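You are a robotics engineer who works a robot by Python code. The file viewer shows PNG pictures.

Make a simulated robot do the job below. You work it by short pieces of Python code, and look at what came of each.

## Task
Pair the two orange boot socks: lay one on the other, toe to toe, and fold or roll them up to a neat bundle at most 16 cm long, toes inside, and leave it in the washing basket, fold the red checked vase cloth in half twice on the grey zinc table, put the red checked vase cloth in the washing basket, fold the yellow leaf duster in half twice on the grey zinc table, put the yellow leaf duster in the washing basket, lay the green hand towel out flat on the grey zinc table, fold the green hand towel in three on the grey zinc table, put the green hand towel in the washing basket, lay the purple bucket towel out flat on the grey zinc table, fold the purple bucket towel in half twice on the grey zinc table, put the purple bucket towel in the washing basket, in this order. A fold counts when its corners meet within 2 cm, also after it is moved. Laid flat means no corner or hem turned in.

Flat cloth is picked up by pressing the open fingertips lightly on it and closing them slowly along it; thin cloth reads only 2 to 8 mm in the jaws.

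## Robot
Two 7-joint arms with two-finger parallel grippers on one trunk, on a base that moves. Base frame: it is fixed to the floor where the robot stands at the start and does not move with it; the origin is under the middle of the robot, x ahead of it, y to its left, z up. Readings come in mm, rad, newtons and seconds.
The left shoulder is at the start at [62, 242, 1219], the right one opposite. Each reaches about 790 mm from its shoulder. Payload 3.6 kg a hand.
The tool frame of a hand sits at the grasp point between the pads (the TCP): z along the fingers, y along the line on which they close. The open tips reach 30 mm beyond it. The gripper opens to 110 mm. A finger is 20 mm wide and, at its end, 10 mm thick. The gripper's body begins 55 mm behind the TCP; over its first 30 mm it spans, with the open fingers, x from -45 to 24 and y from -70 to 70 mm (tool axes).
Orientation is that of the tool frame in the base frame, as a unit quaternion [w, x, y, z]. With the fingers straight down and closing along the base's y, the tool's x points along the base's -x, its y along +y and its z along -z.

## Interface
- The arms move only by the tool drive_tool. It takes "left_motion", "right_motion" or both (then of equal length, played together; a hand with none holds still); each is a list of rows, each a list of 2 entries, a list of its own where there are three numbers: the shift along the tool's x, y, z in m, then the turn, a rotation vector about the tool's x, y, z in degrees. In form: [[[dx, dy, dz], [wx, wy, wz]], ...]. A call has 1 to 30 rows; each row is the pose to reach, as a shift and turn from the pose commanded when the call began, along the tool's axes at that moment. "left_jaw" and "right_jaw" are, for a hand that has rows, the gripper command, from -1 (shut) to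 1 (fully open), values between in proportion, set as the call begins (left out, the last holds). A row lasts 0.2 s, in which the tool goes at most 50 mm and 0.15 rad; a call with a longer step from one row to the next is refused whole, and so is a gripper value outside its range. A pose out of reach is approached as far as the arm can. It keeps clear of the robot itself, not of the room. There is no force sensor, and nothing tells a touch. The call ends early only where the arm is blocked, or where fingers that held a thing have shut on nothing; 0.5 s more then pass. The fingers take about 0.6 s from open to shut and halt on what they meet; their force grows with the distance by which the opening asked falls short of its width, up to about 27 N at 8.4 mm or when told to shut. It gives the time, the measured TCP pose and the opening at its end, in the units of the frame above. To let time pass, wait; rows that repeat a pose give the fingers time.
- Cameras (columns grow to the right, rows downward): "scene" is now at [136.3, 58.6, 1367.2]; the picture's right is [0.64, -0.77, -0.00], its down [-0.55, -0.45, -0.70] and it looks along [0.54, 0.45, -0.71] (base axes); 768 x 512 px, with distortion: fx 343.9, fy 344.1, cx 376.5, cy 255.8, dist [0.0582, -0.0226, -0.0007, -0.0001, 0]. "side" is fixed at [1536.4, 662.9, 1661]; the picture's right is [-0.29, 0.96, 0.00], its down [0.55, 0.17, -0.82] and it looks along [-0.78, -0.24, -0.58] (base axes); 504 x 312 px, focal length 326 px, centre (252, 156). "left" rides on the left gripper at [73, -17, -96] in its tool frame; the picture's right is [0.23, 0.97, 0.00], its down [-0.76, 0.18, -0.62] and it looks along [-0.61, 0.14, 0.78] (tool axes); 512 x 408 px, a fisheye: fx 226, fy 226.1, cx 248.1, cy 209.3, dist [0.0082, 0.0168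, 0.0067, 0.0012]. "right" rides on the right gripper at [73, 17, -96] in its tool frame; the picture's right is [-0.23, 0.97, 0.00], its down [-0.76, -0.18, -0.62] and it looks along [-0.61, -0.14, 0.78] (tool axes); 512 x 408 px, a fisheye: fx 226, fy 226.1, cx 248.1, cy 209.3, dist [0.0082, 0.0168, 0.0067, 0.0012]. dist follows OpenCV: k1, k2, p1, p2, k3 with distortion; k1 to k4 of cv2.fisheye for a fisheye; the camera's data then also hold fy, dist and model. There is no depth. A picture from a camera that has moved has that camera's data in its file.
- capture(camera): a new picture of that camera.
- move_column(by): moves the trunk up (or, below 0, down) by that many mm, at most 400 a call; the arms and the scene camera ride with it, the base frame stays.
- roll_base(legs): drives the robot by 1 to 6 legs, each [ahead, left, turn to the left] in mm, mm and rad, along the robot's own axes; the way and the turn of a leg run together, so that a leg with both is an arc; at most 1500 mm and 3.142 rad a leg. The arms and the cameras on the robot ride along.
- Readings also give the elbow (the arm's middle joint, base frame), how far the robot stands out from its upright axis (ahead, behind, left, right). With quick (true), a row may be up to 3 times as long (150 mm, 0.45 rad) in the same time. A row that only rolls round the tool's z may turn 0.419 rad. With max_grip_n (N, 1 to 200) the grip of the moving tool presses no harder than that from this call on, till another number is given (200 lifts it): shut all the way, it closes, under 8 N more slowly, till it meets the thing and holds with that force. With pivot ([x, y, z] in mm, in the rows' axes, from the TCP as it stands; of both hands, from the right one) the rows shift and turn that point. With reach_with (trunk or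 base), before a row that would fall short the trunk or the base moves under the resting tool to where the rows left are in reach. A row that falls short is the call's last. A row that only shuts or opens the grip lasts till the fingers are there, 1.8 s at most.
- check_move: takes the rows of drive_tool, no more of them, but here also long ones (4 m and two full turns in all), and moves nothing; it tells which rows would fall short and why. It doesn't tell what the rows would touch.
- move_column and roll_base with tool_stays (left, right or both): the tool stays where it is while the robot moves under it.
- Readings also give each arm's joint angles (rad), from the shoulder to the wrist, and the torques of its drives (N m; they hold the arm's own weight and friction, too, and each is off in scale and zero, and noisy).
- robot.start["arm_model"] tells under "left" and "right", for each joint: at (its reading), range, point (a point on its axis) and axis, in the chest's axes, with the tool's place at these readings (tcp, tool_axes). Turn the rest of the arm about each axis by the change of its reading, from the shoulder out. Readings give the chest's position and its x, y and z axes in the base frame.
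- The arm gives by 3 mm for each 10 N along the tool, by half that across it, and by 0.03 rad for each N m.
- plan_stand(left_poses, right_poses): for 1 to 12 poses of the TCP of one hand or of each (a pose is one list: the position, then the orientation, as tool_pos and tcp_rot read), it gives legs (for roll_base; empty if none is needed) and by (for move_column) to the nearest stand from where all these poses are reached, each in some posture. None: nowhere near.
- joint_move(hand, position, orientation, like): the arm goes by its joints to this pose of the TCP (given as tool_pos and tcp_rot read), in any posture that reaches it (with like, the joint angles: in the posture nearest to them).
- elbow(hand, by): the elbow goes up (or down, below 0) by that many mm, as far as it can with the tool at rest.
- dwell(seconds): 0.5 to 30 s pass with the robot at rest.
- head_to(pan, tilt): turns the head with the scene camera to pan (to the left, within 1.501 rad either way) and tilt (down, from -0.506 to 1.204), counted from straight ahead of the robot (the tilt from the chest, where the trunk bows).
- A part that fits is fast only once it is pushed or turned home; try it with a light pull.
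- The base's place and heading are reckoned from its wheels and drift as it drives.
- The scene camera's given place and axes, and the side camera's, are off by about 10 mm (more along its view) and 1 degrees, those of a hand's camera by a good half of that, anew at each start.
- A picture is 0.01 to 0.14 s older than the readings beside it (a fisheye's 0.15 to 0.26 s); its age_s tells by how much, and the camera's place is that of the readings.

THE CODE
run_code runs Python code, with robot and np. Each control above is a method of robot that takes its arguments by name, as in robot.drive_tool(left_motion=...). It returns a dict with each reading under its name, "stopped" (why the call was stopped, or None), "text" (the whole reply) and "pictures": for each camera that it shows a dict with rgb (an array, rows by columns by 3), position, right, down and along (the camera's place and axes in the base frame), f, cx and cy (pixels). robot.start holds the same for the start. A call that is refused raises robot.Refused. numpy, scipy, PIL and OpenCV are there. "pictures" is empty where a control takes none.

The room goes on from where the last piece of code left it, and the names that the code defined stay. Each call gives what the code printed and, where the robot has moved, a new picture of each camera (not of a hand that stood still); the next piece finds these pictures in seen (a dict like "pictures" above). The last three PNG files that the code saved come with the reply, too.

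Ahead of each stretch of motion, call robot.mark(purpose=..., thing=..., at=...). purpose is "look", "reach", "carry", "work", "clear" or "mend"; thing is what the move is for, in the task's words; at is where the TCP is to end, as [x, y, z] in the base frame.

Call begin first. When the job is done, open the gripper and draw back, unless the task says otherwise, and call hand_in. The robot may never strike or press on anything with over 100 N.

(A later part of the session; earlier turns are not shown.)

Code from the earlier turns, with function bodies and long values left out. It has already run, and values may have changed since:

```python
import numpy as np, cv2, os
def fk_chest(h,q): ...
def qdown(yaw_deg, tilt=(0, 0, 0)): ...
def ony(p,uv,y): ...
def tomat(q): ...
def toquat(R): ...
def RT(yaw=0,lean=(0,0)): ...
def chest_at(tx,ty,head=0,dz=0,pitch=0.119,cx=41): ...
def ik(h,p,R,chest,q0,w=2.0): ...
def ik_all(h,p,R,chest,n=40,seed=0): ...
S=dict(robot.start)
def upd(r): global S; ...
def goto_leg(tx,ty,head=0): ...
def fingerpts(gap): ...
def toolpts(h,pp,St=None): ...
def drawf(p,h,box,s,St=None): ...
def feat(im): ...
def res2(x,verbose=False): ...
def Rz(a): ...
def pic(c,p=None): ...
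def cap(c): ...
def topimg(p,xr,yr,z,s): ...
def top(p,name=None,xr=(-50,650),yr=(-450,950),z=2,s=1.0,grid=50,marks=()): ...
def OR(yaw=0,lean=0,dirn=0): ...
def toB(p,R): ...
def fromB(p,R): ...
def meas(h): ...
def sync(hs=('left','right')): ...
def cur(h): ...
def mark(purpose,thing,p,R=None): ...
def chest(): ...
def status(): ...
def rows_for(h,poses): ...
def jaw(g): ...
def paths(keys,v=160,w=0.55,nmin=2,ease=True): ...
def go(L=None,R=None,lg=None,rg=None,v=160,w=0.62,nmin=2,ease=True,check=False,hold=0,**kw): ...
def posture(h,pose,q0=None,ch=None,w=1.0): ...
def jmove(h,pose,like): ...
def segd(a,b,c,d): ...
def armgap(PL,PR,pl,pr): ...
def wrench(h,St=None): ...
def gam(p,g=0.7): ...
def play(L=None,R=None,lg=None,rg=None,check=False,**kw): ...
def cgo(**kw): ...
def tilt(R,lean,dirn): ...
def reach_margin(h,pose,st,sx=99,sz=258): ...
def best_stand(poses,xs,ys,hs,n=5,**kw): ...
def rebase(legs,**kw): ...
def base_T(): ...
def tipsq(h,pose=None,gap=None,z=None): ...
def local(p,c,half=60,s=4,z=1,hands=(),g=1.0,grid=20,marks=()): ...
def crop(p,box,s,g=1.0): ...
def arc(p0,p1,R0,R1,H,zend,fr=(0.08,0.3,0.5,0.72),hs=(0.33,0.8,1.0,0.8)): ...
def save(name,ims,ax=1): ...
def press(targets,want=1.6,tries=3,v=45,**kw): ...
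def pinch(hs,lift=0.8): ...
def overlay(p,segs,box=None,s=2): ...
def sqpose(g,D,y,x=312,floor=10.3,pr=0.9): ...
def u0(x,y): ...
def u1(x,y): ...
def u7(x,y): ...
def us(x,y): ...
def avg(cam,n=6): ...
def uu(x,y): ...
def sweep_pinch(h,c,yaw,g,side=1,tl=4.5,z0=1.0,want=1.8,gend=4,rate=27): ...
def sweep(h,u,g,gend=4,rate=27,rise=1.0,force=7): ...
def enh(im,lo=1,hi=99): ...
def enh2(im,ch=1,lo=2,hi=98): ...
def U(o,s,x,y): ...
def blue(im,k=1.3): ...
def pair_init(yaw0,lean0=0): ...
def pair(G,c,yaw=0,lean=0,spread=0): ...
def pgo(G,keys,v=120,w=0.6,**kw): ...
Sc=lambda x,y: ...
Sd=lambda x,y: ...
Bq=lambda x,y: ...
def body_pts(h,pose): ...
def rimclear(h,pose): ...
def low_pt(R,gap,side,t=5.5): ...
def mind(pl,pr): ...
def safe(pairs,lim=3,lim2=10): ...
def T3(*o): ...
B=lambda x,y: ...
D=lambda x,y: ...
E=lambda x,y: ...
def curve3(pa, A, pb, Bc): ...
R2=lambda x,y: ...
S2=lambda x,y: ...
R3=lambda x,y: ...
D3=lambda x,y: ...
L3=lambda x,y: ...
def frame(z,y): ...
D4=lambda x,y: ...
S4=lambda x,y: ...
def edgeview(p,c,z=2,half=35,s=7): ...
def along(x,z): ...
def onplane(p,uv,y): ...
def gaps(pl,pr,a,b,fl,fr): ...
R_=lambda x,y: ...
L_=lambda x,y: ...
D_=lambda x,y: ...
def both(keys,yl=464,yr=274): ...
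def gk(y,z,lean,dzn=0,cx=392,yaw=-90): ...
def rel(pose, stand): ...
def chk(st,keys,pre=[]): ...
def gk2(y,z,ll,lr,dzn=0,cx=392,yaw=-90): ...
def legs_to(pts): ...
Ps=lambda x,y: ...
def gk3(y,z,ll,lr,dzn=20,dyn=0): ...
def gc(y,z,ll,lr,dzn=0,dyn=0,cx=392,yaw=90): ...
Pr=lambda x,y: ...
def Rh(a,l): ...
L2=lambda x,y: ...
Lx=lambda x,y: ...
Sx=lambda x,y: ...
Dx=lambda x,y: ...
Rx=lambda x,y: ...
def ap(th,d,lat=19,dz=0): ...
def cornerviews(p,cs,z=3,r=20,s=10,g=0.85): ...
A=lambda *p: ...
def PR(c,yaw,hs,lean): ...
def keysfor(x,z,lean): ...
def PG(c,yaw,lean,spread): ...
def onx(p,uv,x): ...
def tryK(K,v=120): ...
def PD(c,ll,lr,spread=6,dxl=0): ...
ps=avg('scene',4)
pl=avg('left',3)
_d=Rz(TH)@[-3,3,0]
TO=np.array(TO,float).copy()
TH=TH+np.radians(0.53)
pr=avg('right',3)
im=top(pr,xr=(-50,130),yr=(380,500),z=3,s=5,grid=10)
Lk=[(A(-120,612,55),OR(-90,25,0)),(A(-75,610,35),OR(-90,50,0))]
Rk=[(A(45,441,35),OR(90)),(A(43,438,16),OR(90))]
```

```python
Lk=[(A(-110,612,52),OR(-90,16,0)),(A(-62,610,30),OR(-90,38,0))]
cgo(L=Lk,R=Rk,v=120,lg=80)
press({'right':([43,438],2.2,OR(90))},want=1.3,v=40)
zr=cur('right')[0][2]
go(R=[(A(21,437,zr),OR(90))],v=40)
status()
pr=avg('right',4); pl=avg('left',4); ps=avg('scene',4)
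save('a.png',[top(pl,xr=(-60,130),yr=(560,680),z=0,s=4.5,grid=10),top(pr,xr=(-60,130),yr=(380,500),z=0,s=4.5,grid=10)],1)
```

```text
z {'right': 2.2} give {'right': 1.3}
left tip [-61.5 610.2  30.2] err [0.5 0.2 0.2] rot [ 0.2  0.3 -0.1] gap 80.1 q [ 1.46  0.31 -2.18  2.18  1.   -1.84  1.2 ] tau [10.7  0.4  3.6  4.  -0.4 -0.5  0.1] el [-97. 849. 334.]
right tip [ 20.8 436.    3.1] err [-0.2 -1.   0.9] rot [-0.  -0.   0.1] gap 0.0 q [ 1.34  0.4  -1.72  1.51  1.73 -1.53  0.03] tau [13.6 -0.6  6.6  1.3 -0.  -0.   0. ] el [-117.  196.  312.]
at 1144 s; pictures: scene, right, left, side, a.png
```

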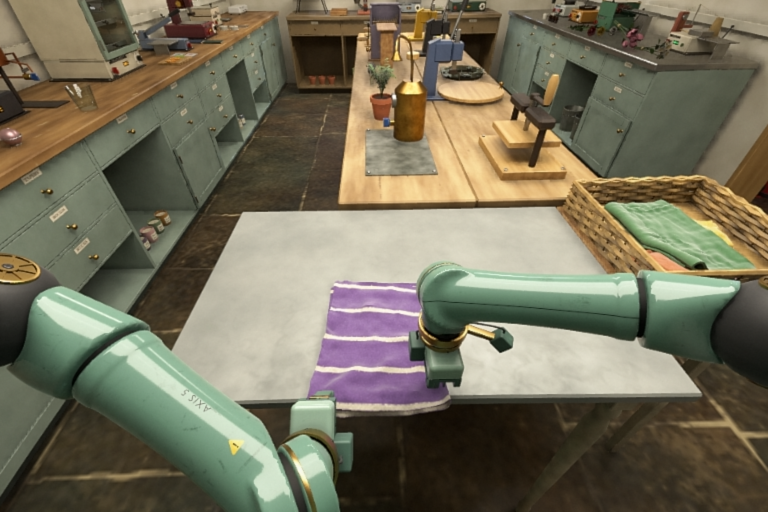

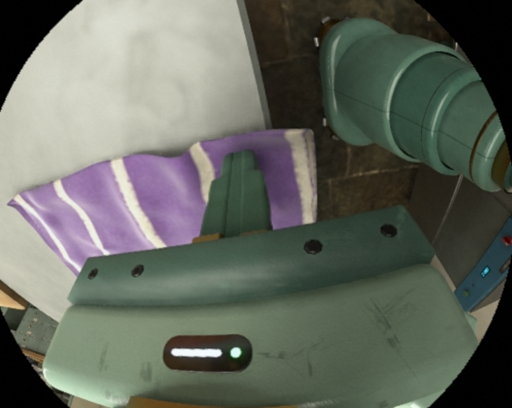

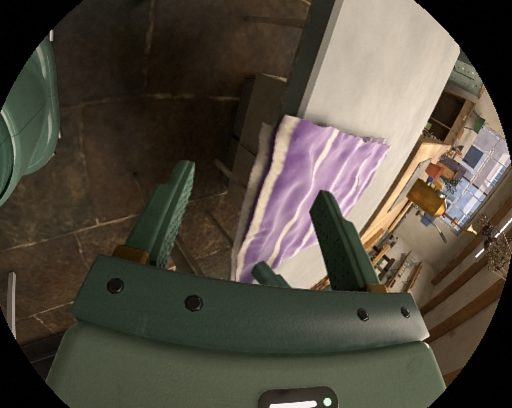

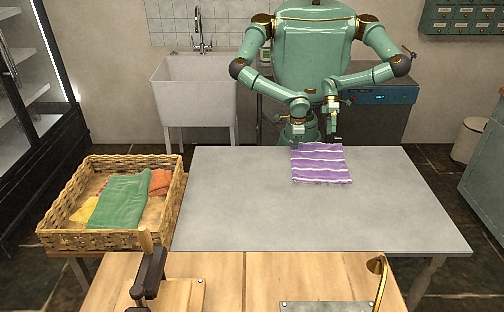

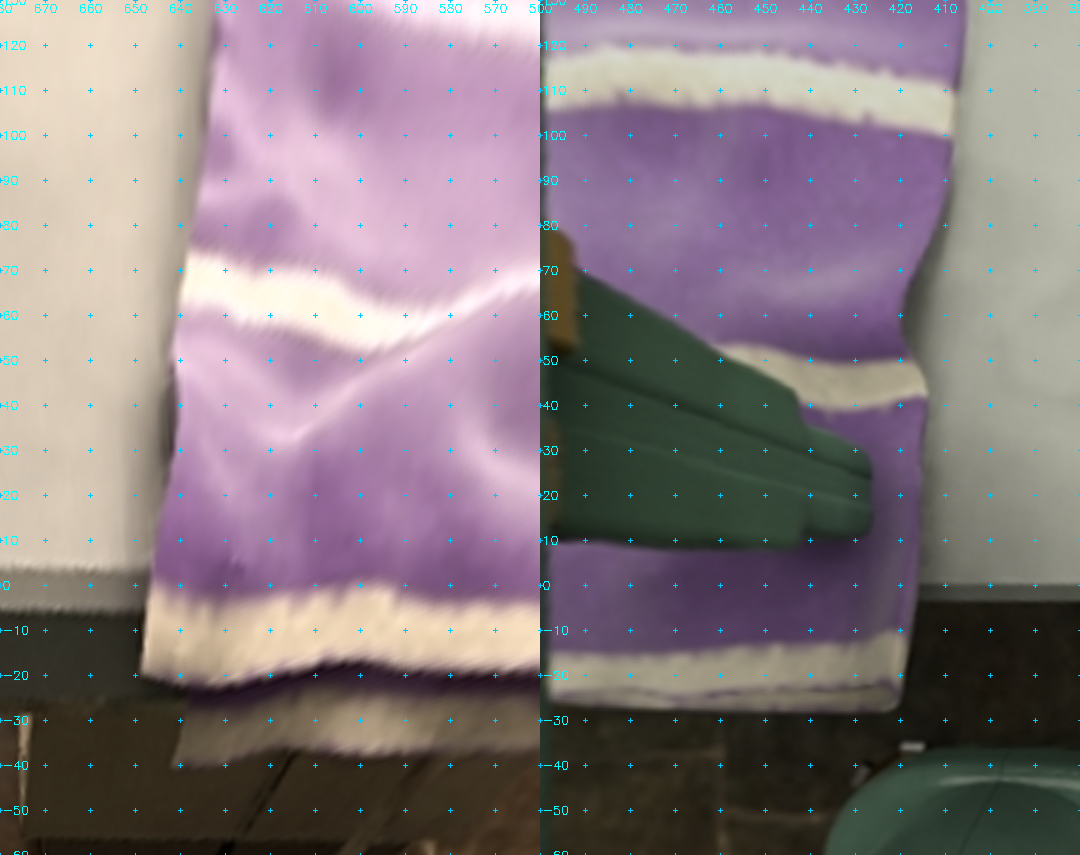

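```python
yl,yr=618,442
Lk=[(A(-62,612,28),OR(-90,39,0)),(A(-58,615,18),OR(-90,43,0)),(A(-48,yl,6),OR(-90,47,0)),(A(0,yl,1),OR(-90,55,0))]
Rk=[(A(18,437,32),OR(90,4,0)),(A(-40,440,42),OR(90,30,0)),(A(-48,yr,6),OR(90,47,0)),(A(0,yr,1),OR(90,55,0))]
t=go(L=Lk,R=Rk,v=90,check=True); print(t)
```

```text
every row is in reach
at 1144 s; pictures: scene, side
```

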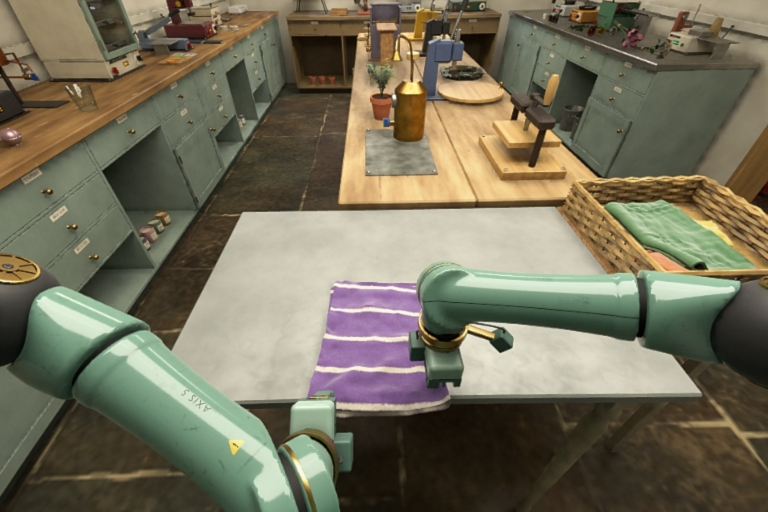

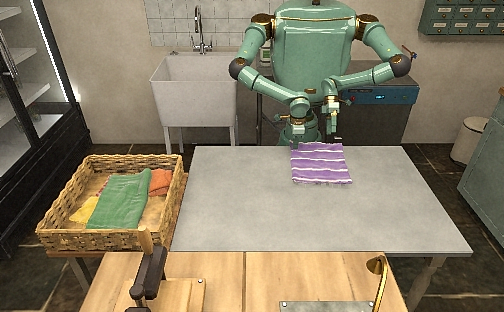

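```python
mark('reach','purple bucket towel',A(-1,yl,8.5),OR(-90,55,0))
o=paths({'left':Lk,'right':Rk},95,0.62)
n=next(i for i,p in enumerate(o['right']) if p[0][2]>18)+1
play(L=o['left'][:n],R=o['right'][:n])
play(L=o['left'][n:],R=o['right'][n:],rg=80)
status()
pr=avg('right',4); pl=avg('left',4)
save('a.png',[crop(pl,(140,90,380,290),3.4,0.7),crop(pr,(120,70,360,270),3.4,0.7)],1)
```

```text
left tip [  0.6 618.5   1.2] err [0.6 0.5 0.2] rot [0.1 0.1 0.1] gap 80.1 q [ 1.28  0.32 -2.21  1.94  0.61 -1.88  1.21] tau [11.2  0.9  3.3  4.5 -0.6 -0.7  0. ] el [-115.  854.  284.]
right tip [ -0.7 441.6   1.9] err [-0.7 -0.4  0.9] rot [-0.2 -0.2 -0.1] gap 79.8 q [ 1.17  0.43 -2.08  1.96  0.48 -1.84  1.04] tau [ 9.8  0.   5.2  3.  -0.8 -0.6 -0. ] el [-144.  187.  261.]
at 1148 s; pictures: scene, right, left, side, a.png
```

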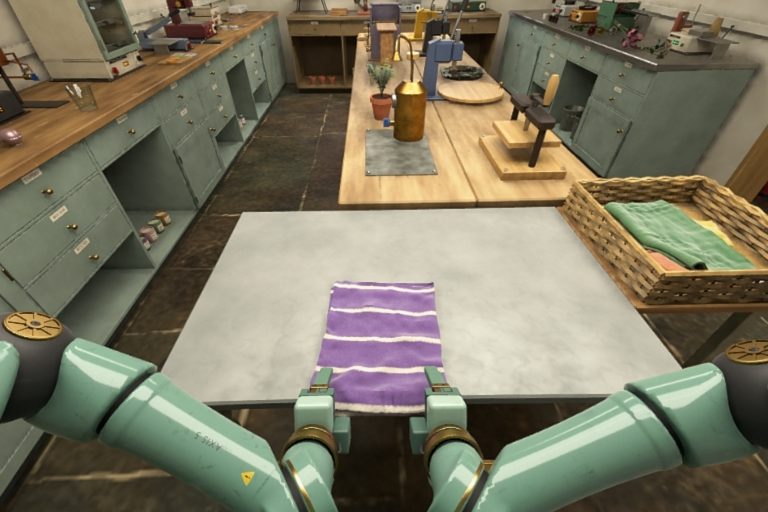

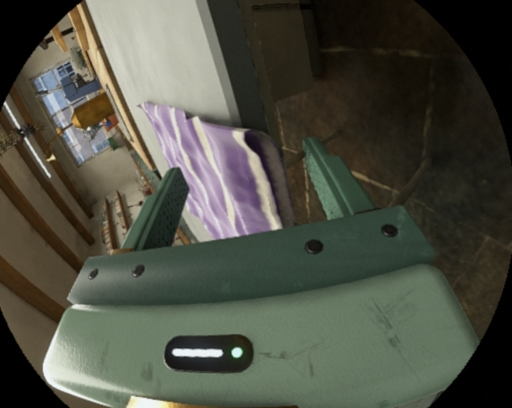

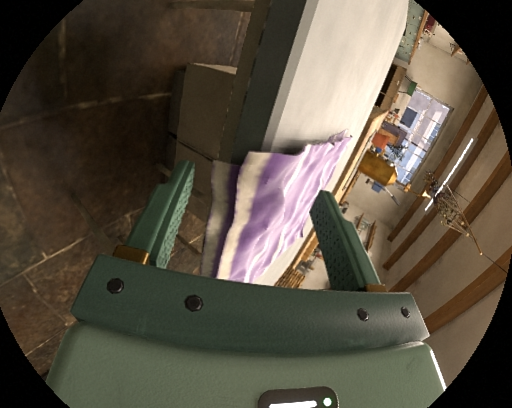

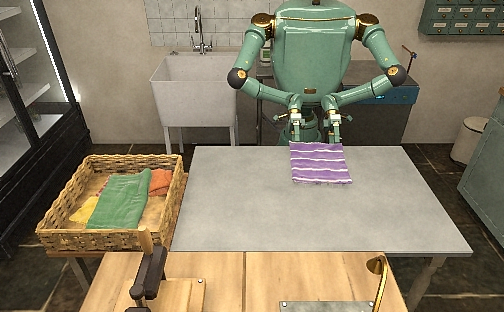

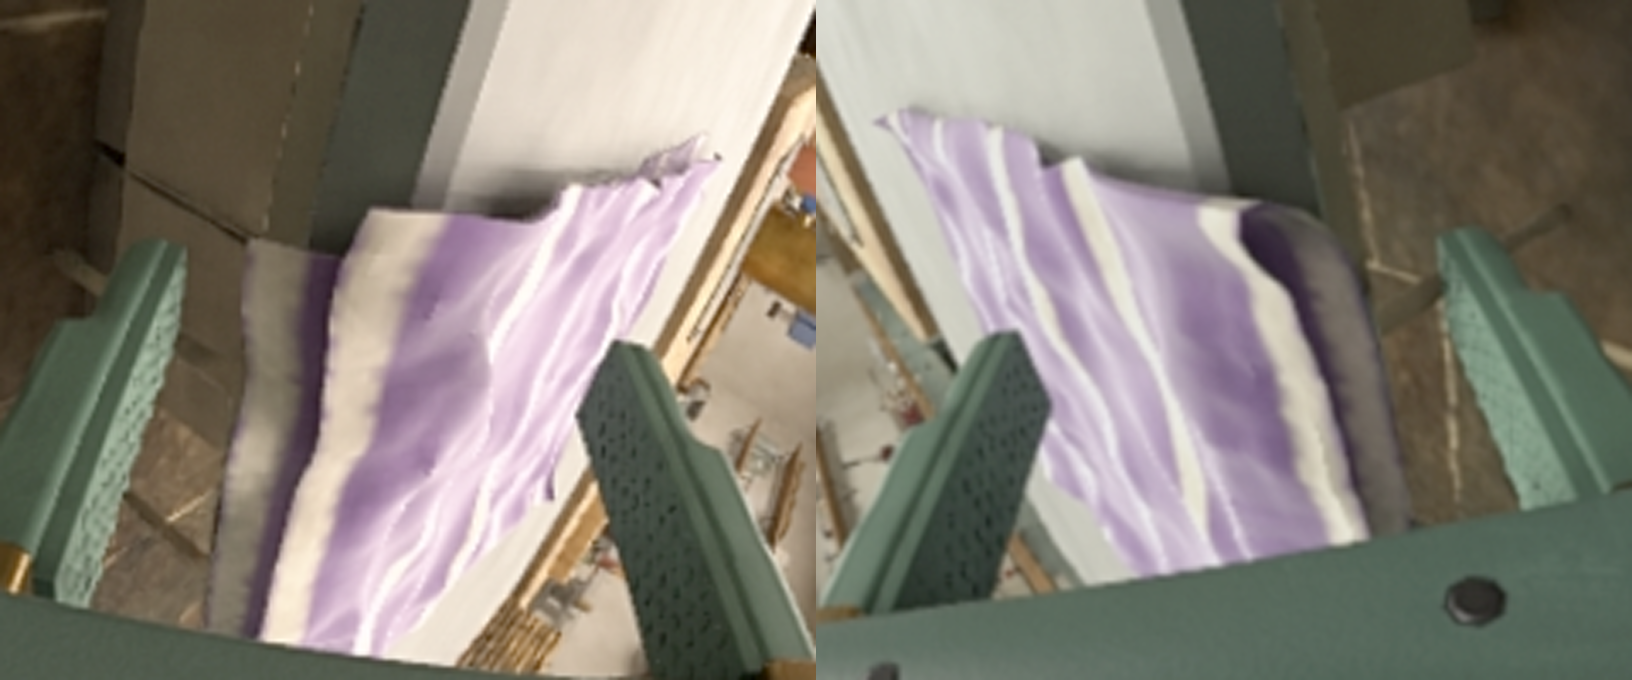

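```python
L1=(A(-1.5,yl,8),OR(-90,55,0)); R1=(A(-1.5,yr,8),OR(90,55,0))
play(L=[(A(-1,yl,5),L1[1]),L1],R=[(A(-1,yr,5),R1[1]),R1],lg=44,rg=44)
play(L=[L1],R=[R1],lg=0,rg=0,max_grip_n=7)
g0=(S['left_finger_gap'],S['right_finger_gap'])
pr=avg('right',4); pl=avg('left',4)
status(); print(g0)
save('a.png',[crop(pl,(190,110,370,260),4.5,0.7),crop(pr,(120,90,300,240),4.5,0.7)],1)
```

```text
left tip [ -0.9 618.3   7.9] err [ 0.6  0.3 -0.1] rot [ 0.2  0.1 -0. ] gap 13.5 q [ 1.28  0.33 -2.2   1.96  0.62 -1.9   1.2 ] tau [10.4  0.3  3.4  4.  -0.5 -0.6  0. ] el [-115.  857.  285.]
right tip [ -2.4 441.7   7.7] err [-0.9 -0.3 -0.3] rot [ 0.1 -0.1 -0. ] gap 3.1 q [ 1.17  0.44 -2.07  1.98  0.49 -1.85  1.03] tau [10.6 -0.8  5.4  2.6 -0.8 -0.5 -0. ] el [-145.  184.  260.]
(13.5, 3.1)
at 1152 s; pictures: scene, right, left, side, a.png
```

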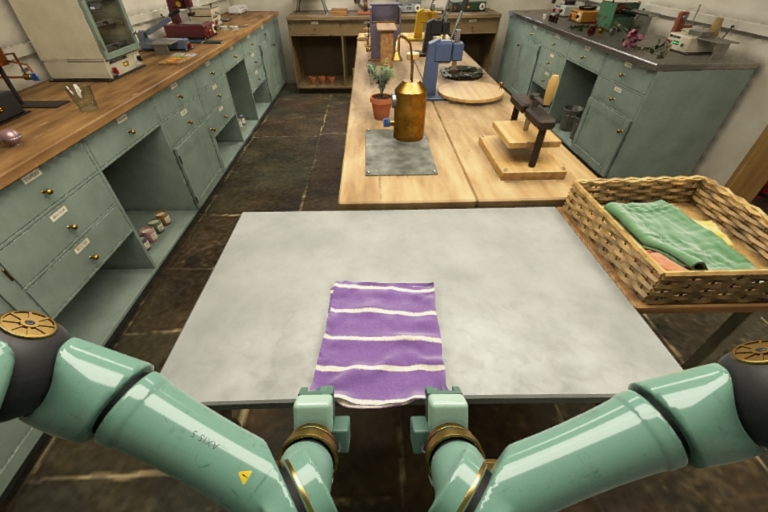

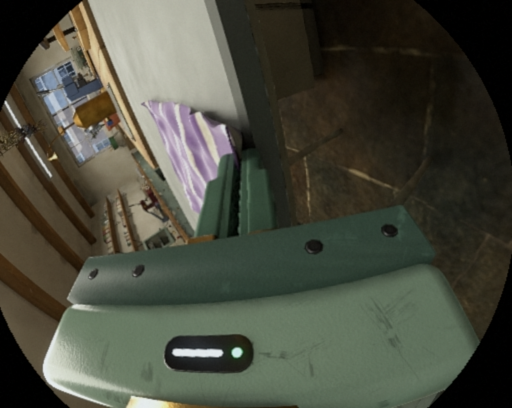

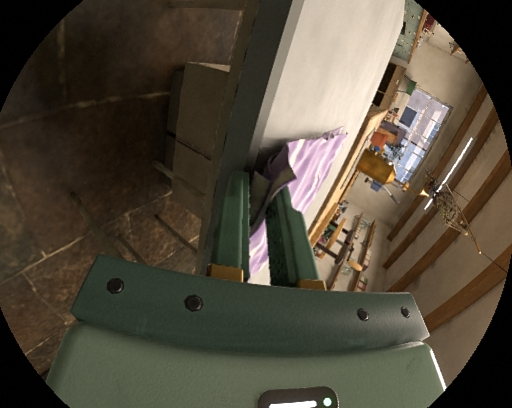

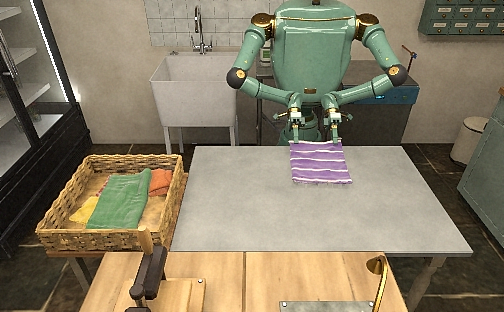

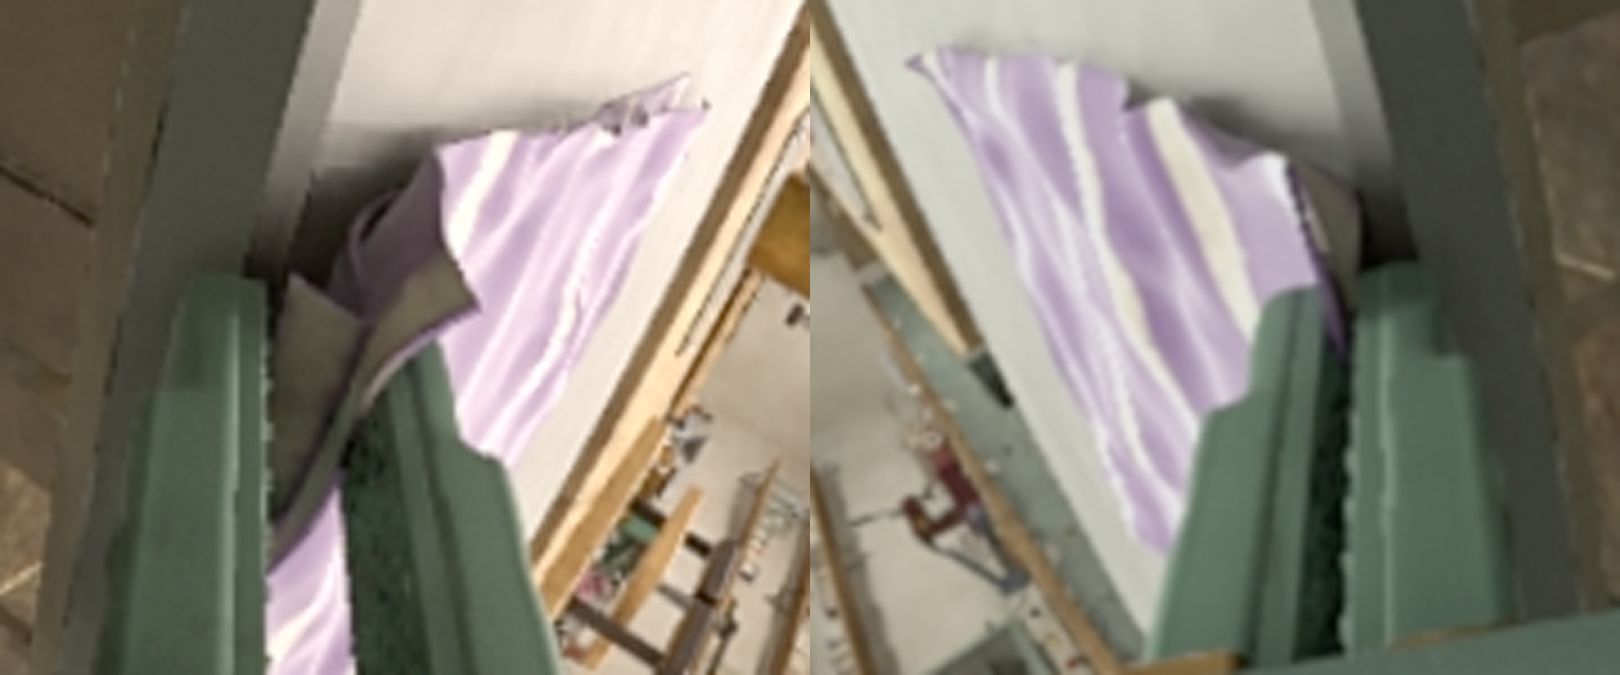

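```python
mark('mend','purple bucket towel',L1[0],L1[1])
ax=L1[1][:,2]
Lb=(L1[0]-13*ax+A(0,0,-1),L1[1])
play(L=[(L1[0]-4*ax,L1[1]),(L1[0]-9*ax,L1[1]),Lb],lg=19)
status()
pl=avg('left',4); ps=avg('scene',5)
save('a.png',[crop(pl,(190,110,370,260),4.5,0.6),crop(ps,(305,365,465,430),6,0.6)],1)
```

```text
left tip [-11.3 618.4  14.6] err [0.8 0.4 0.2] rot [ 0.2  0.1 -0. ] gap 19.5 q [ 1.27  0.35 -2.18  2.01  0.64 -1.96  1.21] tau [10.6  0.4  3.4  4.4 -0.5 -0.7 -0. ] el [-118.  861.  282.]
right tip [ -2.4 441.7   7.7] err [-0.9 -0.3 -0.3] rot [ 0.1 -0.1 -0. ] gap 3.1 q [ 1.17  0.44 -2.07  1.98  0.49 -1.85  1.03] tau [10.4 -0.5  5.6  2.7 -0.8 -0.5 -0.1] el [-145.  184.  260.]
at 1153 s; pictures: scene, left, side, a.png
```

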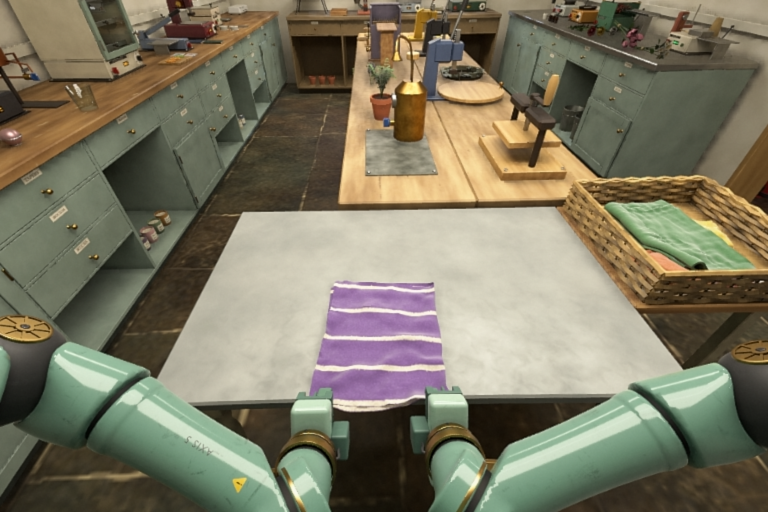

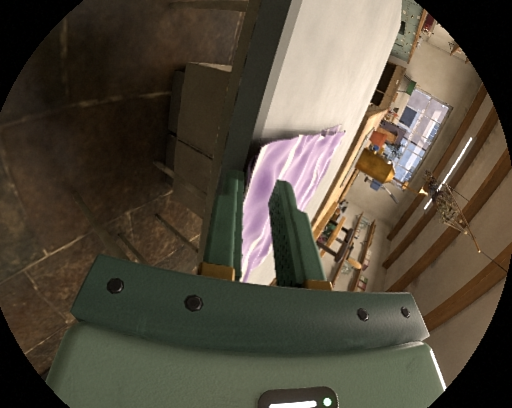

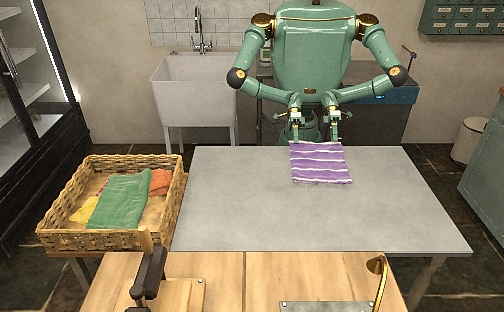

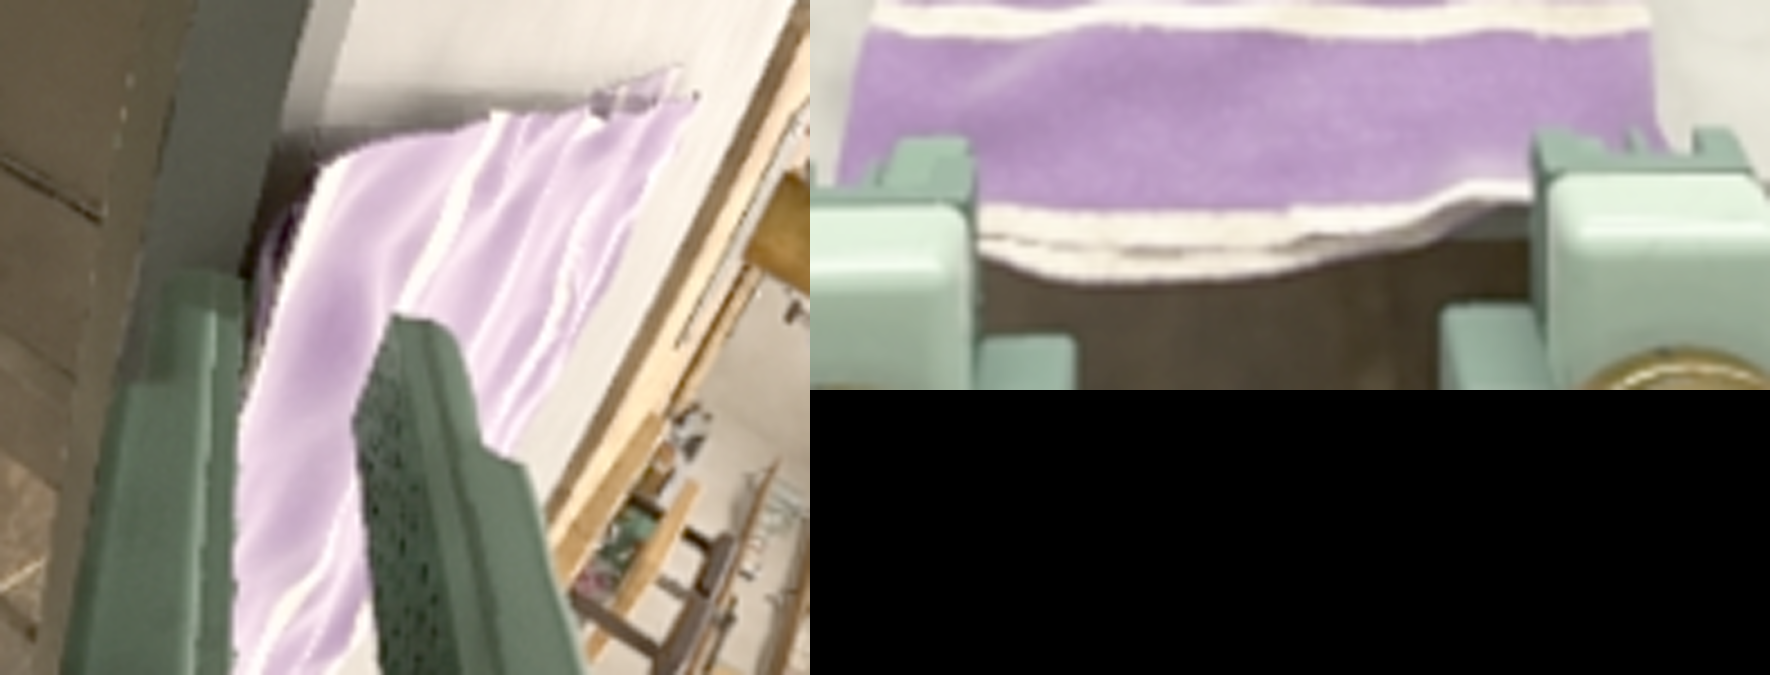

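```python
L2=(Lb[0]+11.5*ax,L1[1]); print(L2[0])
go(L=[L2],v=25)
pl0=avg('left',3)
play(L=[L2],R=[R1],lg=0,rg=0,max_grip_n=7)
print(S['left_finger_gap'],S['right_finger_gap'])
pl=avg('left',4); pr=avg('right',4)
save('a.png',[crop(pl0,(210,120,330,260),4.5,0.6),crop(pl,(210,120,330,260),4.5,0.6),crop(pr,(180,100,300,240),4.5,0.6)],1)
```

```text
[ -2.72872807 618.           7.86036465]
3.1 3.1
at 1156 s; pictures: scene, left, side, a.png
```

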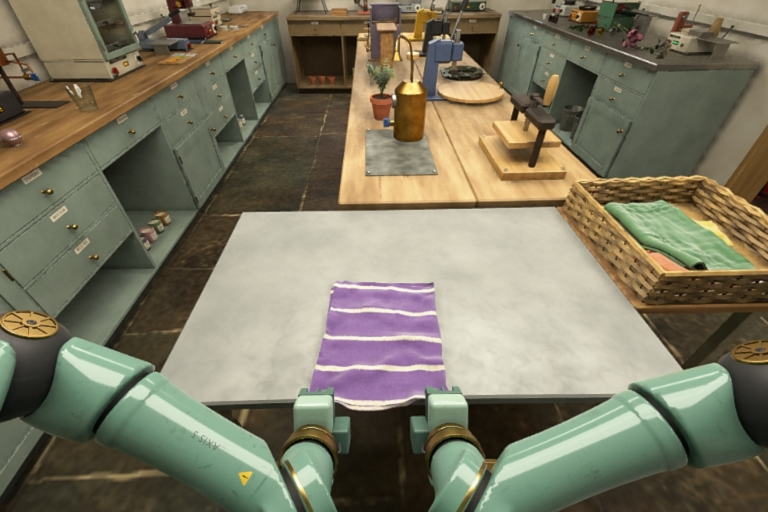

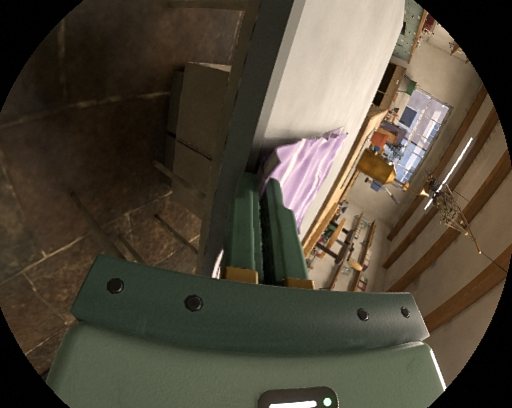

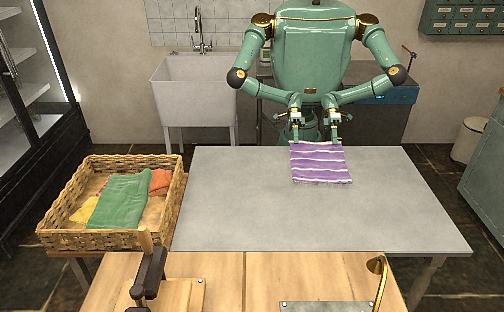

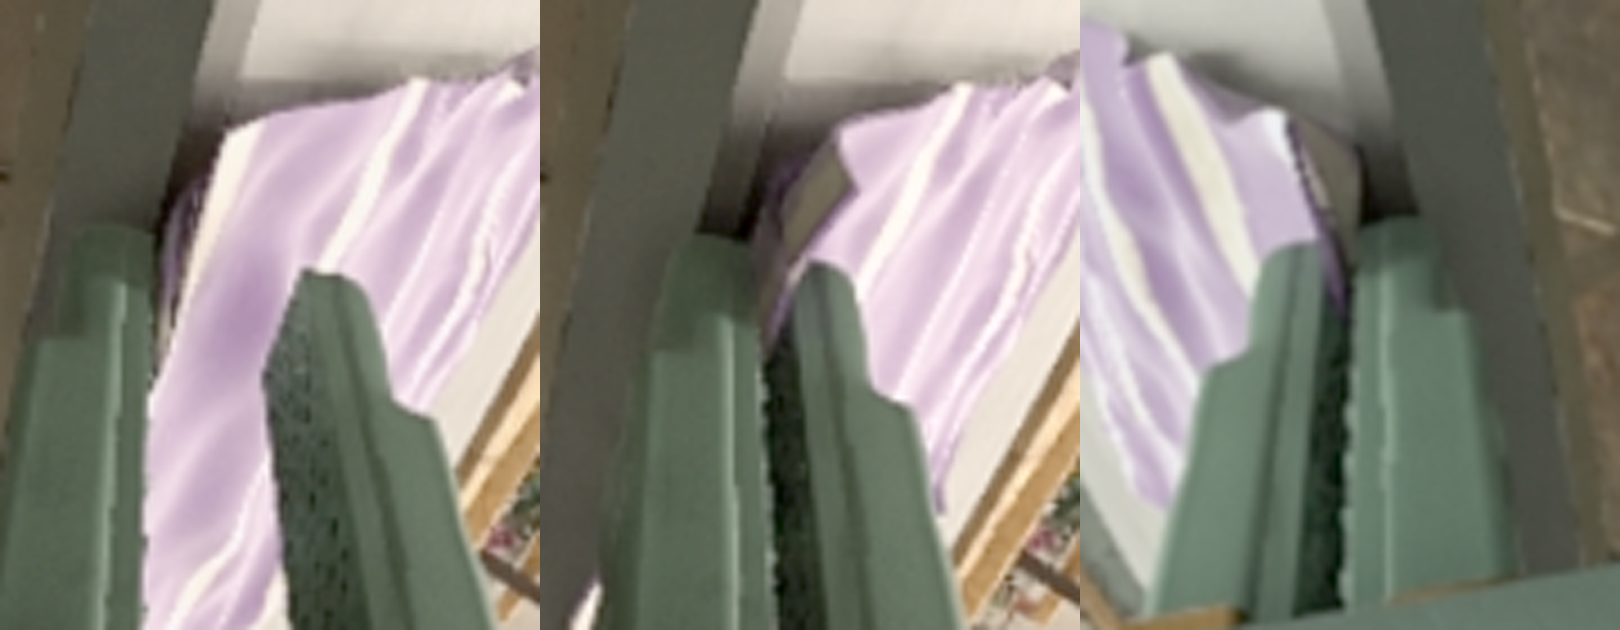

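```python
play(L=[L2],R=[R1],lg=0,rg=0,max_grip_n=22)
print(S['left_finger_gap'],S['right_finger_gap'])
def B2(x,z,lean,yl_=None,yr_=None,dxl=0,dzl=0,ll=None):
    return (A(x+dxl,yl_ or 619,z+dzl),OR(-90,lean if ll is None else ll,0)),(A(x,yr_ or 441,z),OR(90,lean,0))
Kh=[B2(8,50,54),B2(35,180,46),B2(42,312,36)]
Kl=[B2(60,272,34),B2(120,228,28),B2(215,150,22),B2(235,135,22)]
print(tryK(Kh+Kl))
mark('work','purple bucket towel',*Kh[-1][0])
cgo(L=[k[0] for k in Kh],R=[k[1] for k in Kh],v=120)
status()
for i in range(8): cap('side')
pl=avg('left',2); pr=avg('right',2); ps=avg('scene',2); pd=avg('side',4)
save('a.png',[crop(pl,(150,70,330,260),4.5,0.55),crop(pr,(170,50,350,240),4.5,0.55)],1)
save('b.png',[crop(ps,(280,150,480,400),4,0.55),crop(pd,(275,70,375,170),8,0.8)],1)
```

```text
2.9 2.6
(26, 'every row is in reach')
left tip [ 42.8 618.5 311.9] err [ 0.8 -0.5 -0.1] rot [-0.1 -0.1  0. ] gap 2.6 q [ 2.02  0.52 -1.69  2.08  1.8  -1.78  0.59] tau [11.9  0.5  4.2 -2.  -0.5 -0.3  0.1] el [-123.  905.  510.]
right tip [ 41.1 440.6 311.8] err [-0.9 -0.4 -0.2] rot [-0.  -0.1 -0.2] gap 2.6 q [ 1.89  0.55 -1.55  2.1   1.8  -1.92  0.58] tau [12.3 -0.3  7.3 -1.3 -0.8 -0.2  0. ] el [-126.  154.  477.]
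at 1162 s; pictures: scene, right, left, side, a.png, b.png
```

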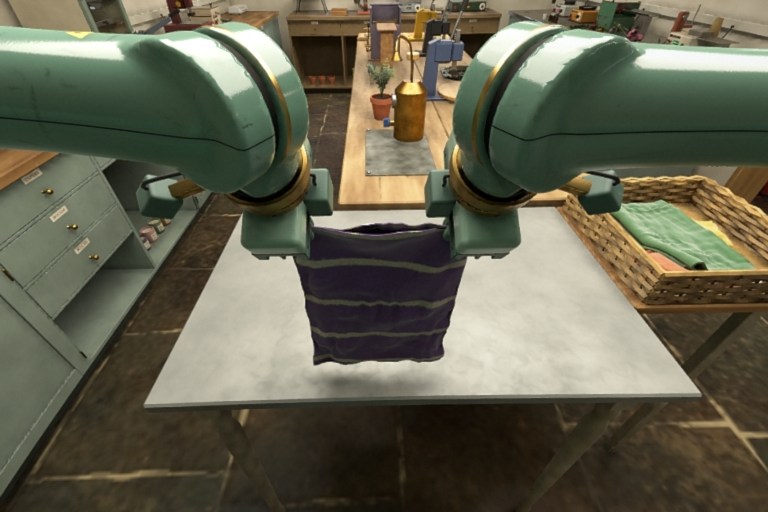

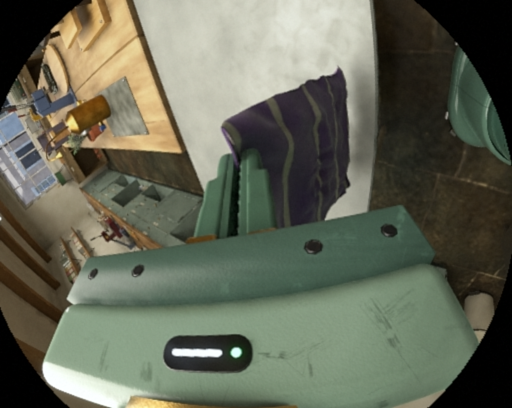

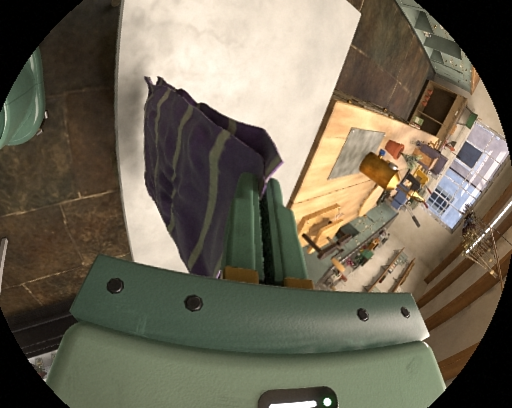

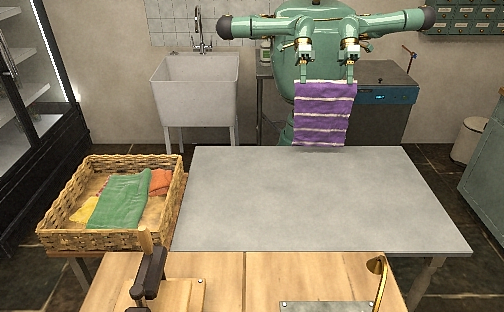

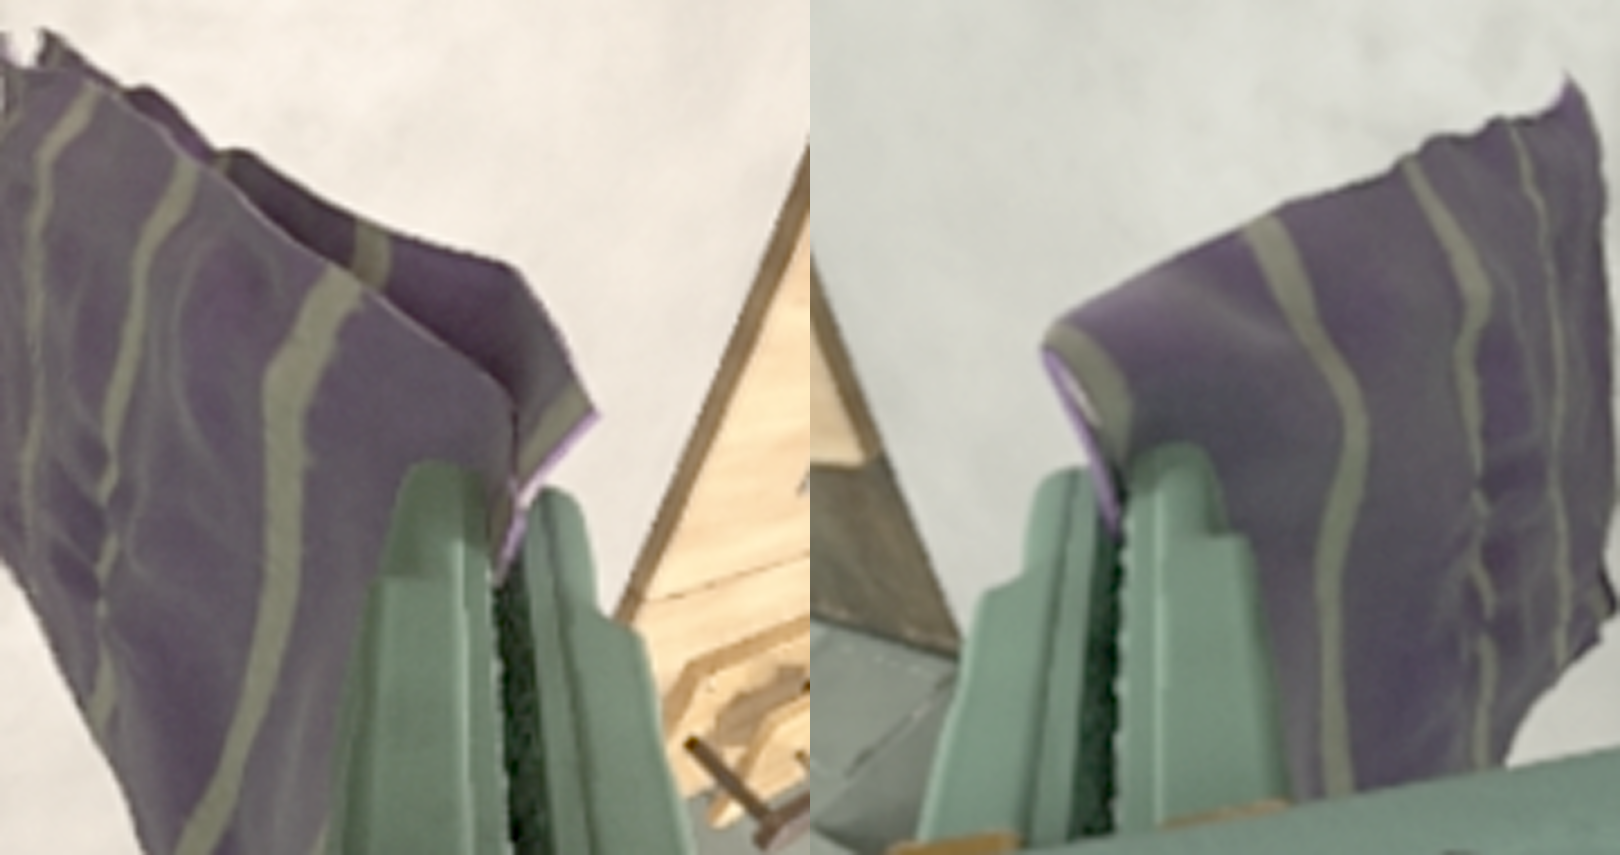

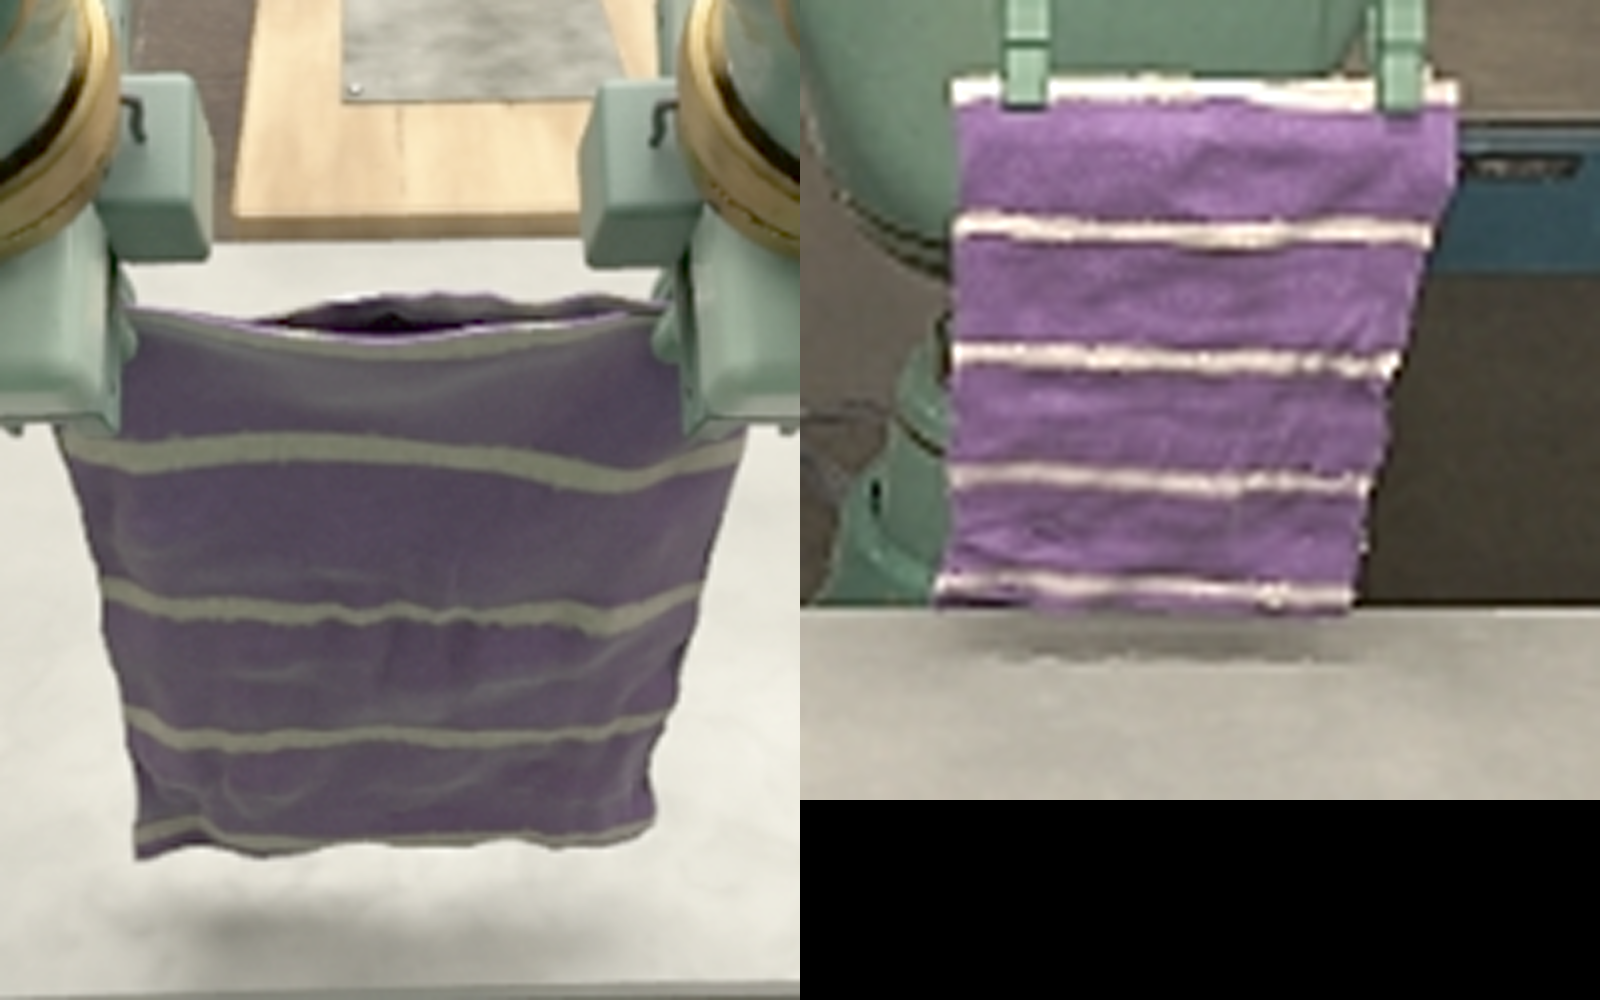

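```python
pl=avg('left',3); ps=avg('scene',3); pd=avg('side',3)
save('a.png',[crop(pl,(135,65,185,115),14,0.5),crop(ps,(295,335,345,385),14,0.5)],1)
```

```text
at 1162 s; pictures: a.png
```

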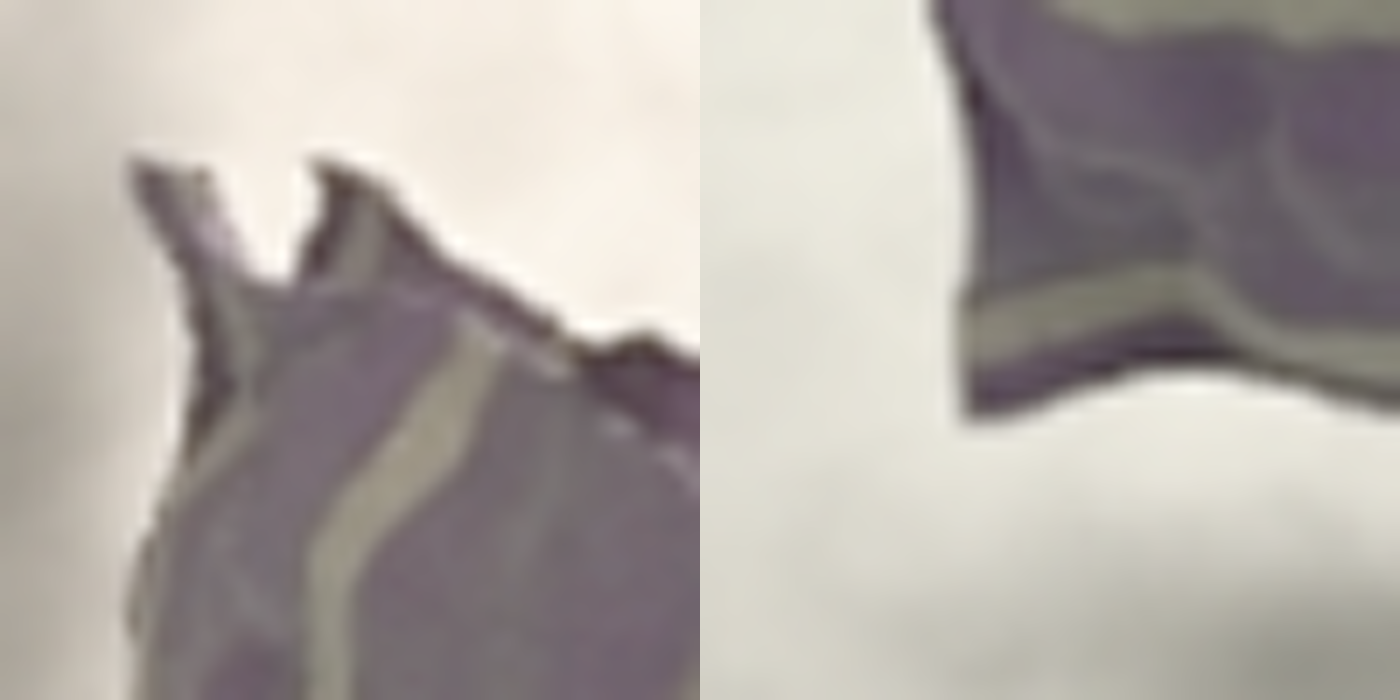

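```python
for l0 in (8,16,24,32):
    Kl=[B2(52,284,l0+4),B2(105,245,l0+2),B2(170,190,max(l0,16)),B2(222,138,22)]
    r=tryK(Kl); print(l0,r)
    if 'every' in r[1]: break
mark('work','purple bucket towel',*Kl[-1][0])
cgo(L=[k[0] for k in Kl],R=[k[1] for k in Kl],v=100)
status()
pl=avg('left',4); pr=avg('right',4); ps=avg('scene',5)
save('a.png',[top(pl,xr=(10,230),yr=(580,680),z=2,s=4.5,grid=10),top(pr,xr=(10,230),yr=(390,490),z=2,s=4.5,grid=10)],1)
save('b.png',[top(ps,xr=(-10,170),yr=(390,680),z=2,s=5,grid=20)],1)
```

```text
8 (15, 'every row is in reach')
left tip [222.9 619.5 137.5] err [ 0.9  0.5 -0.5] rot [0.1 0.2 0. ] gap 2.6 q [ 1.55  0.17 -1.63  0.95  1.65 -1.42 -0.3 ] tau [17.2 -0.1  4.2  0.7 -0.2  0.2  0. ] el [-81. 801. 378.]
right tip [221.6 439.5 138.6] err [-0.4 -1.5  0.6] rot [ 0.  -0.2 -0.1] gap 2.6 q [ 1.48  0.19 -1.48  0.97  1.55 -1.48 -0.32] tau [18.  -0.1  6.2  0.7 -0.5  0.1 -0. ] el [-90. 262. 361.]
at 1166 s; pictures: scene, right, left, side, a.png, b.png
```

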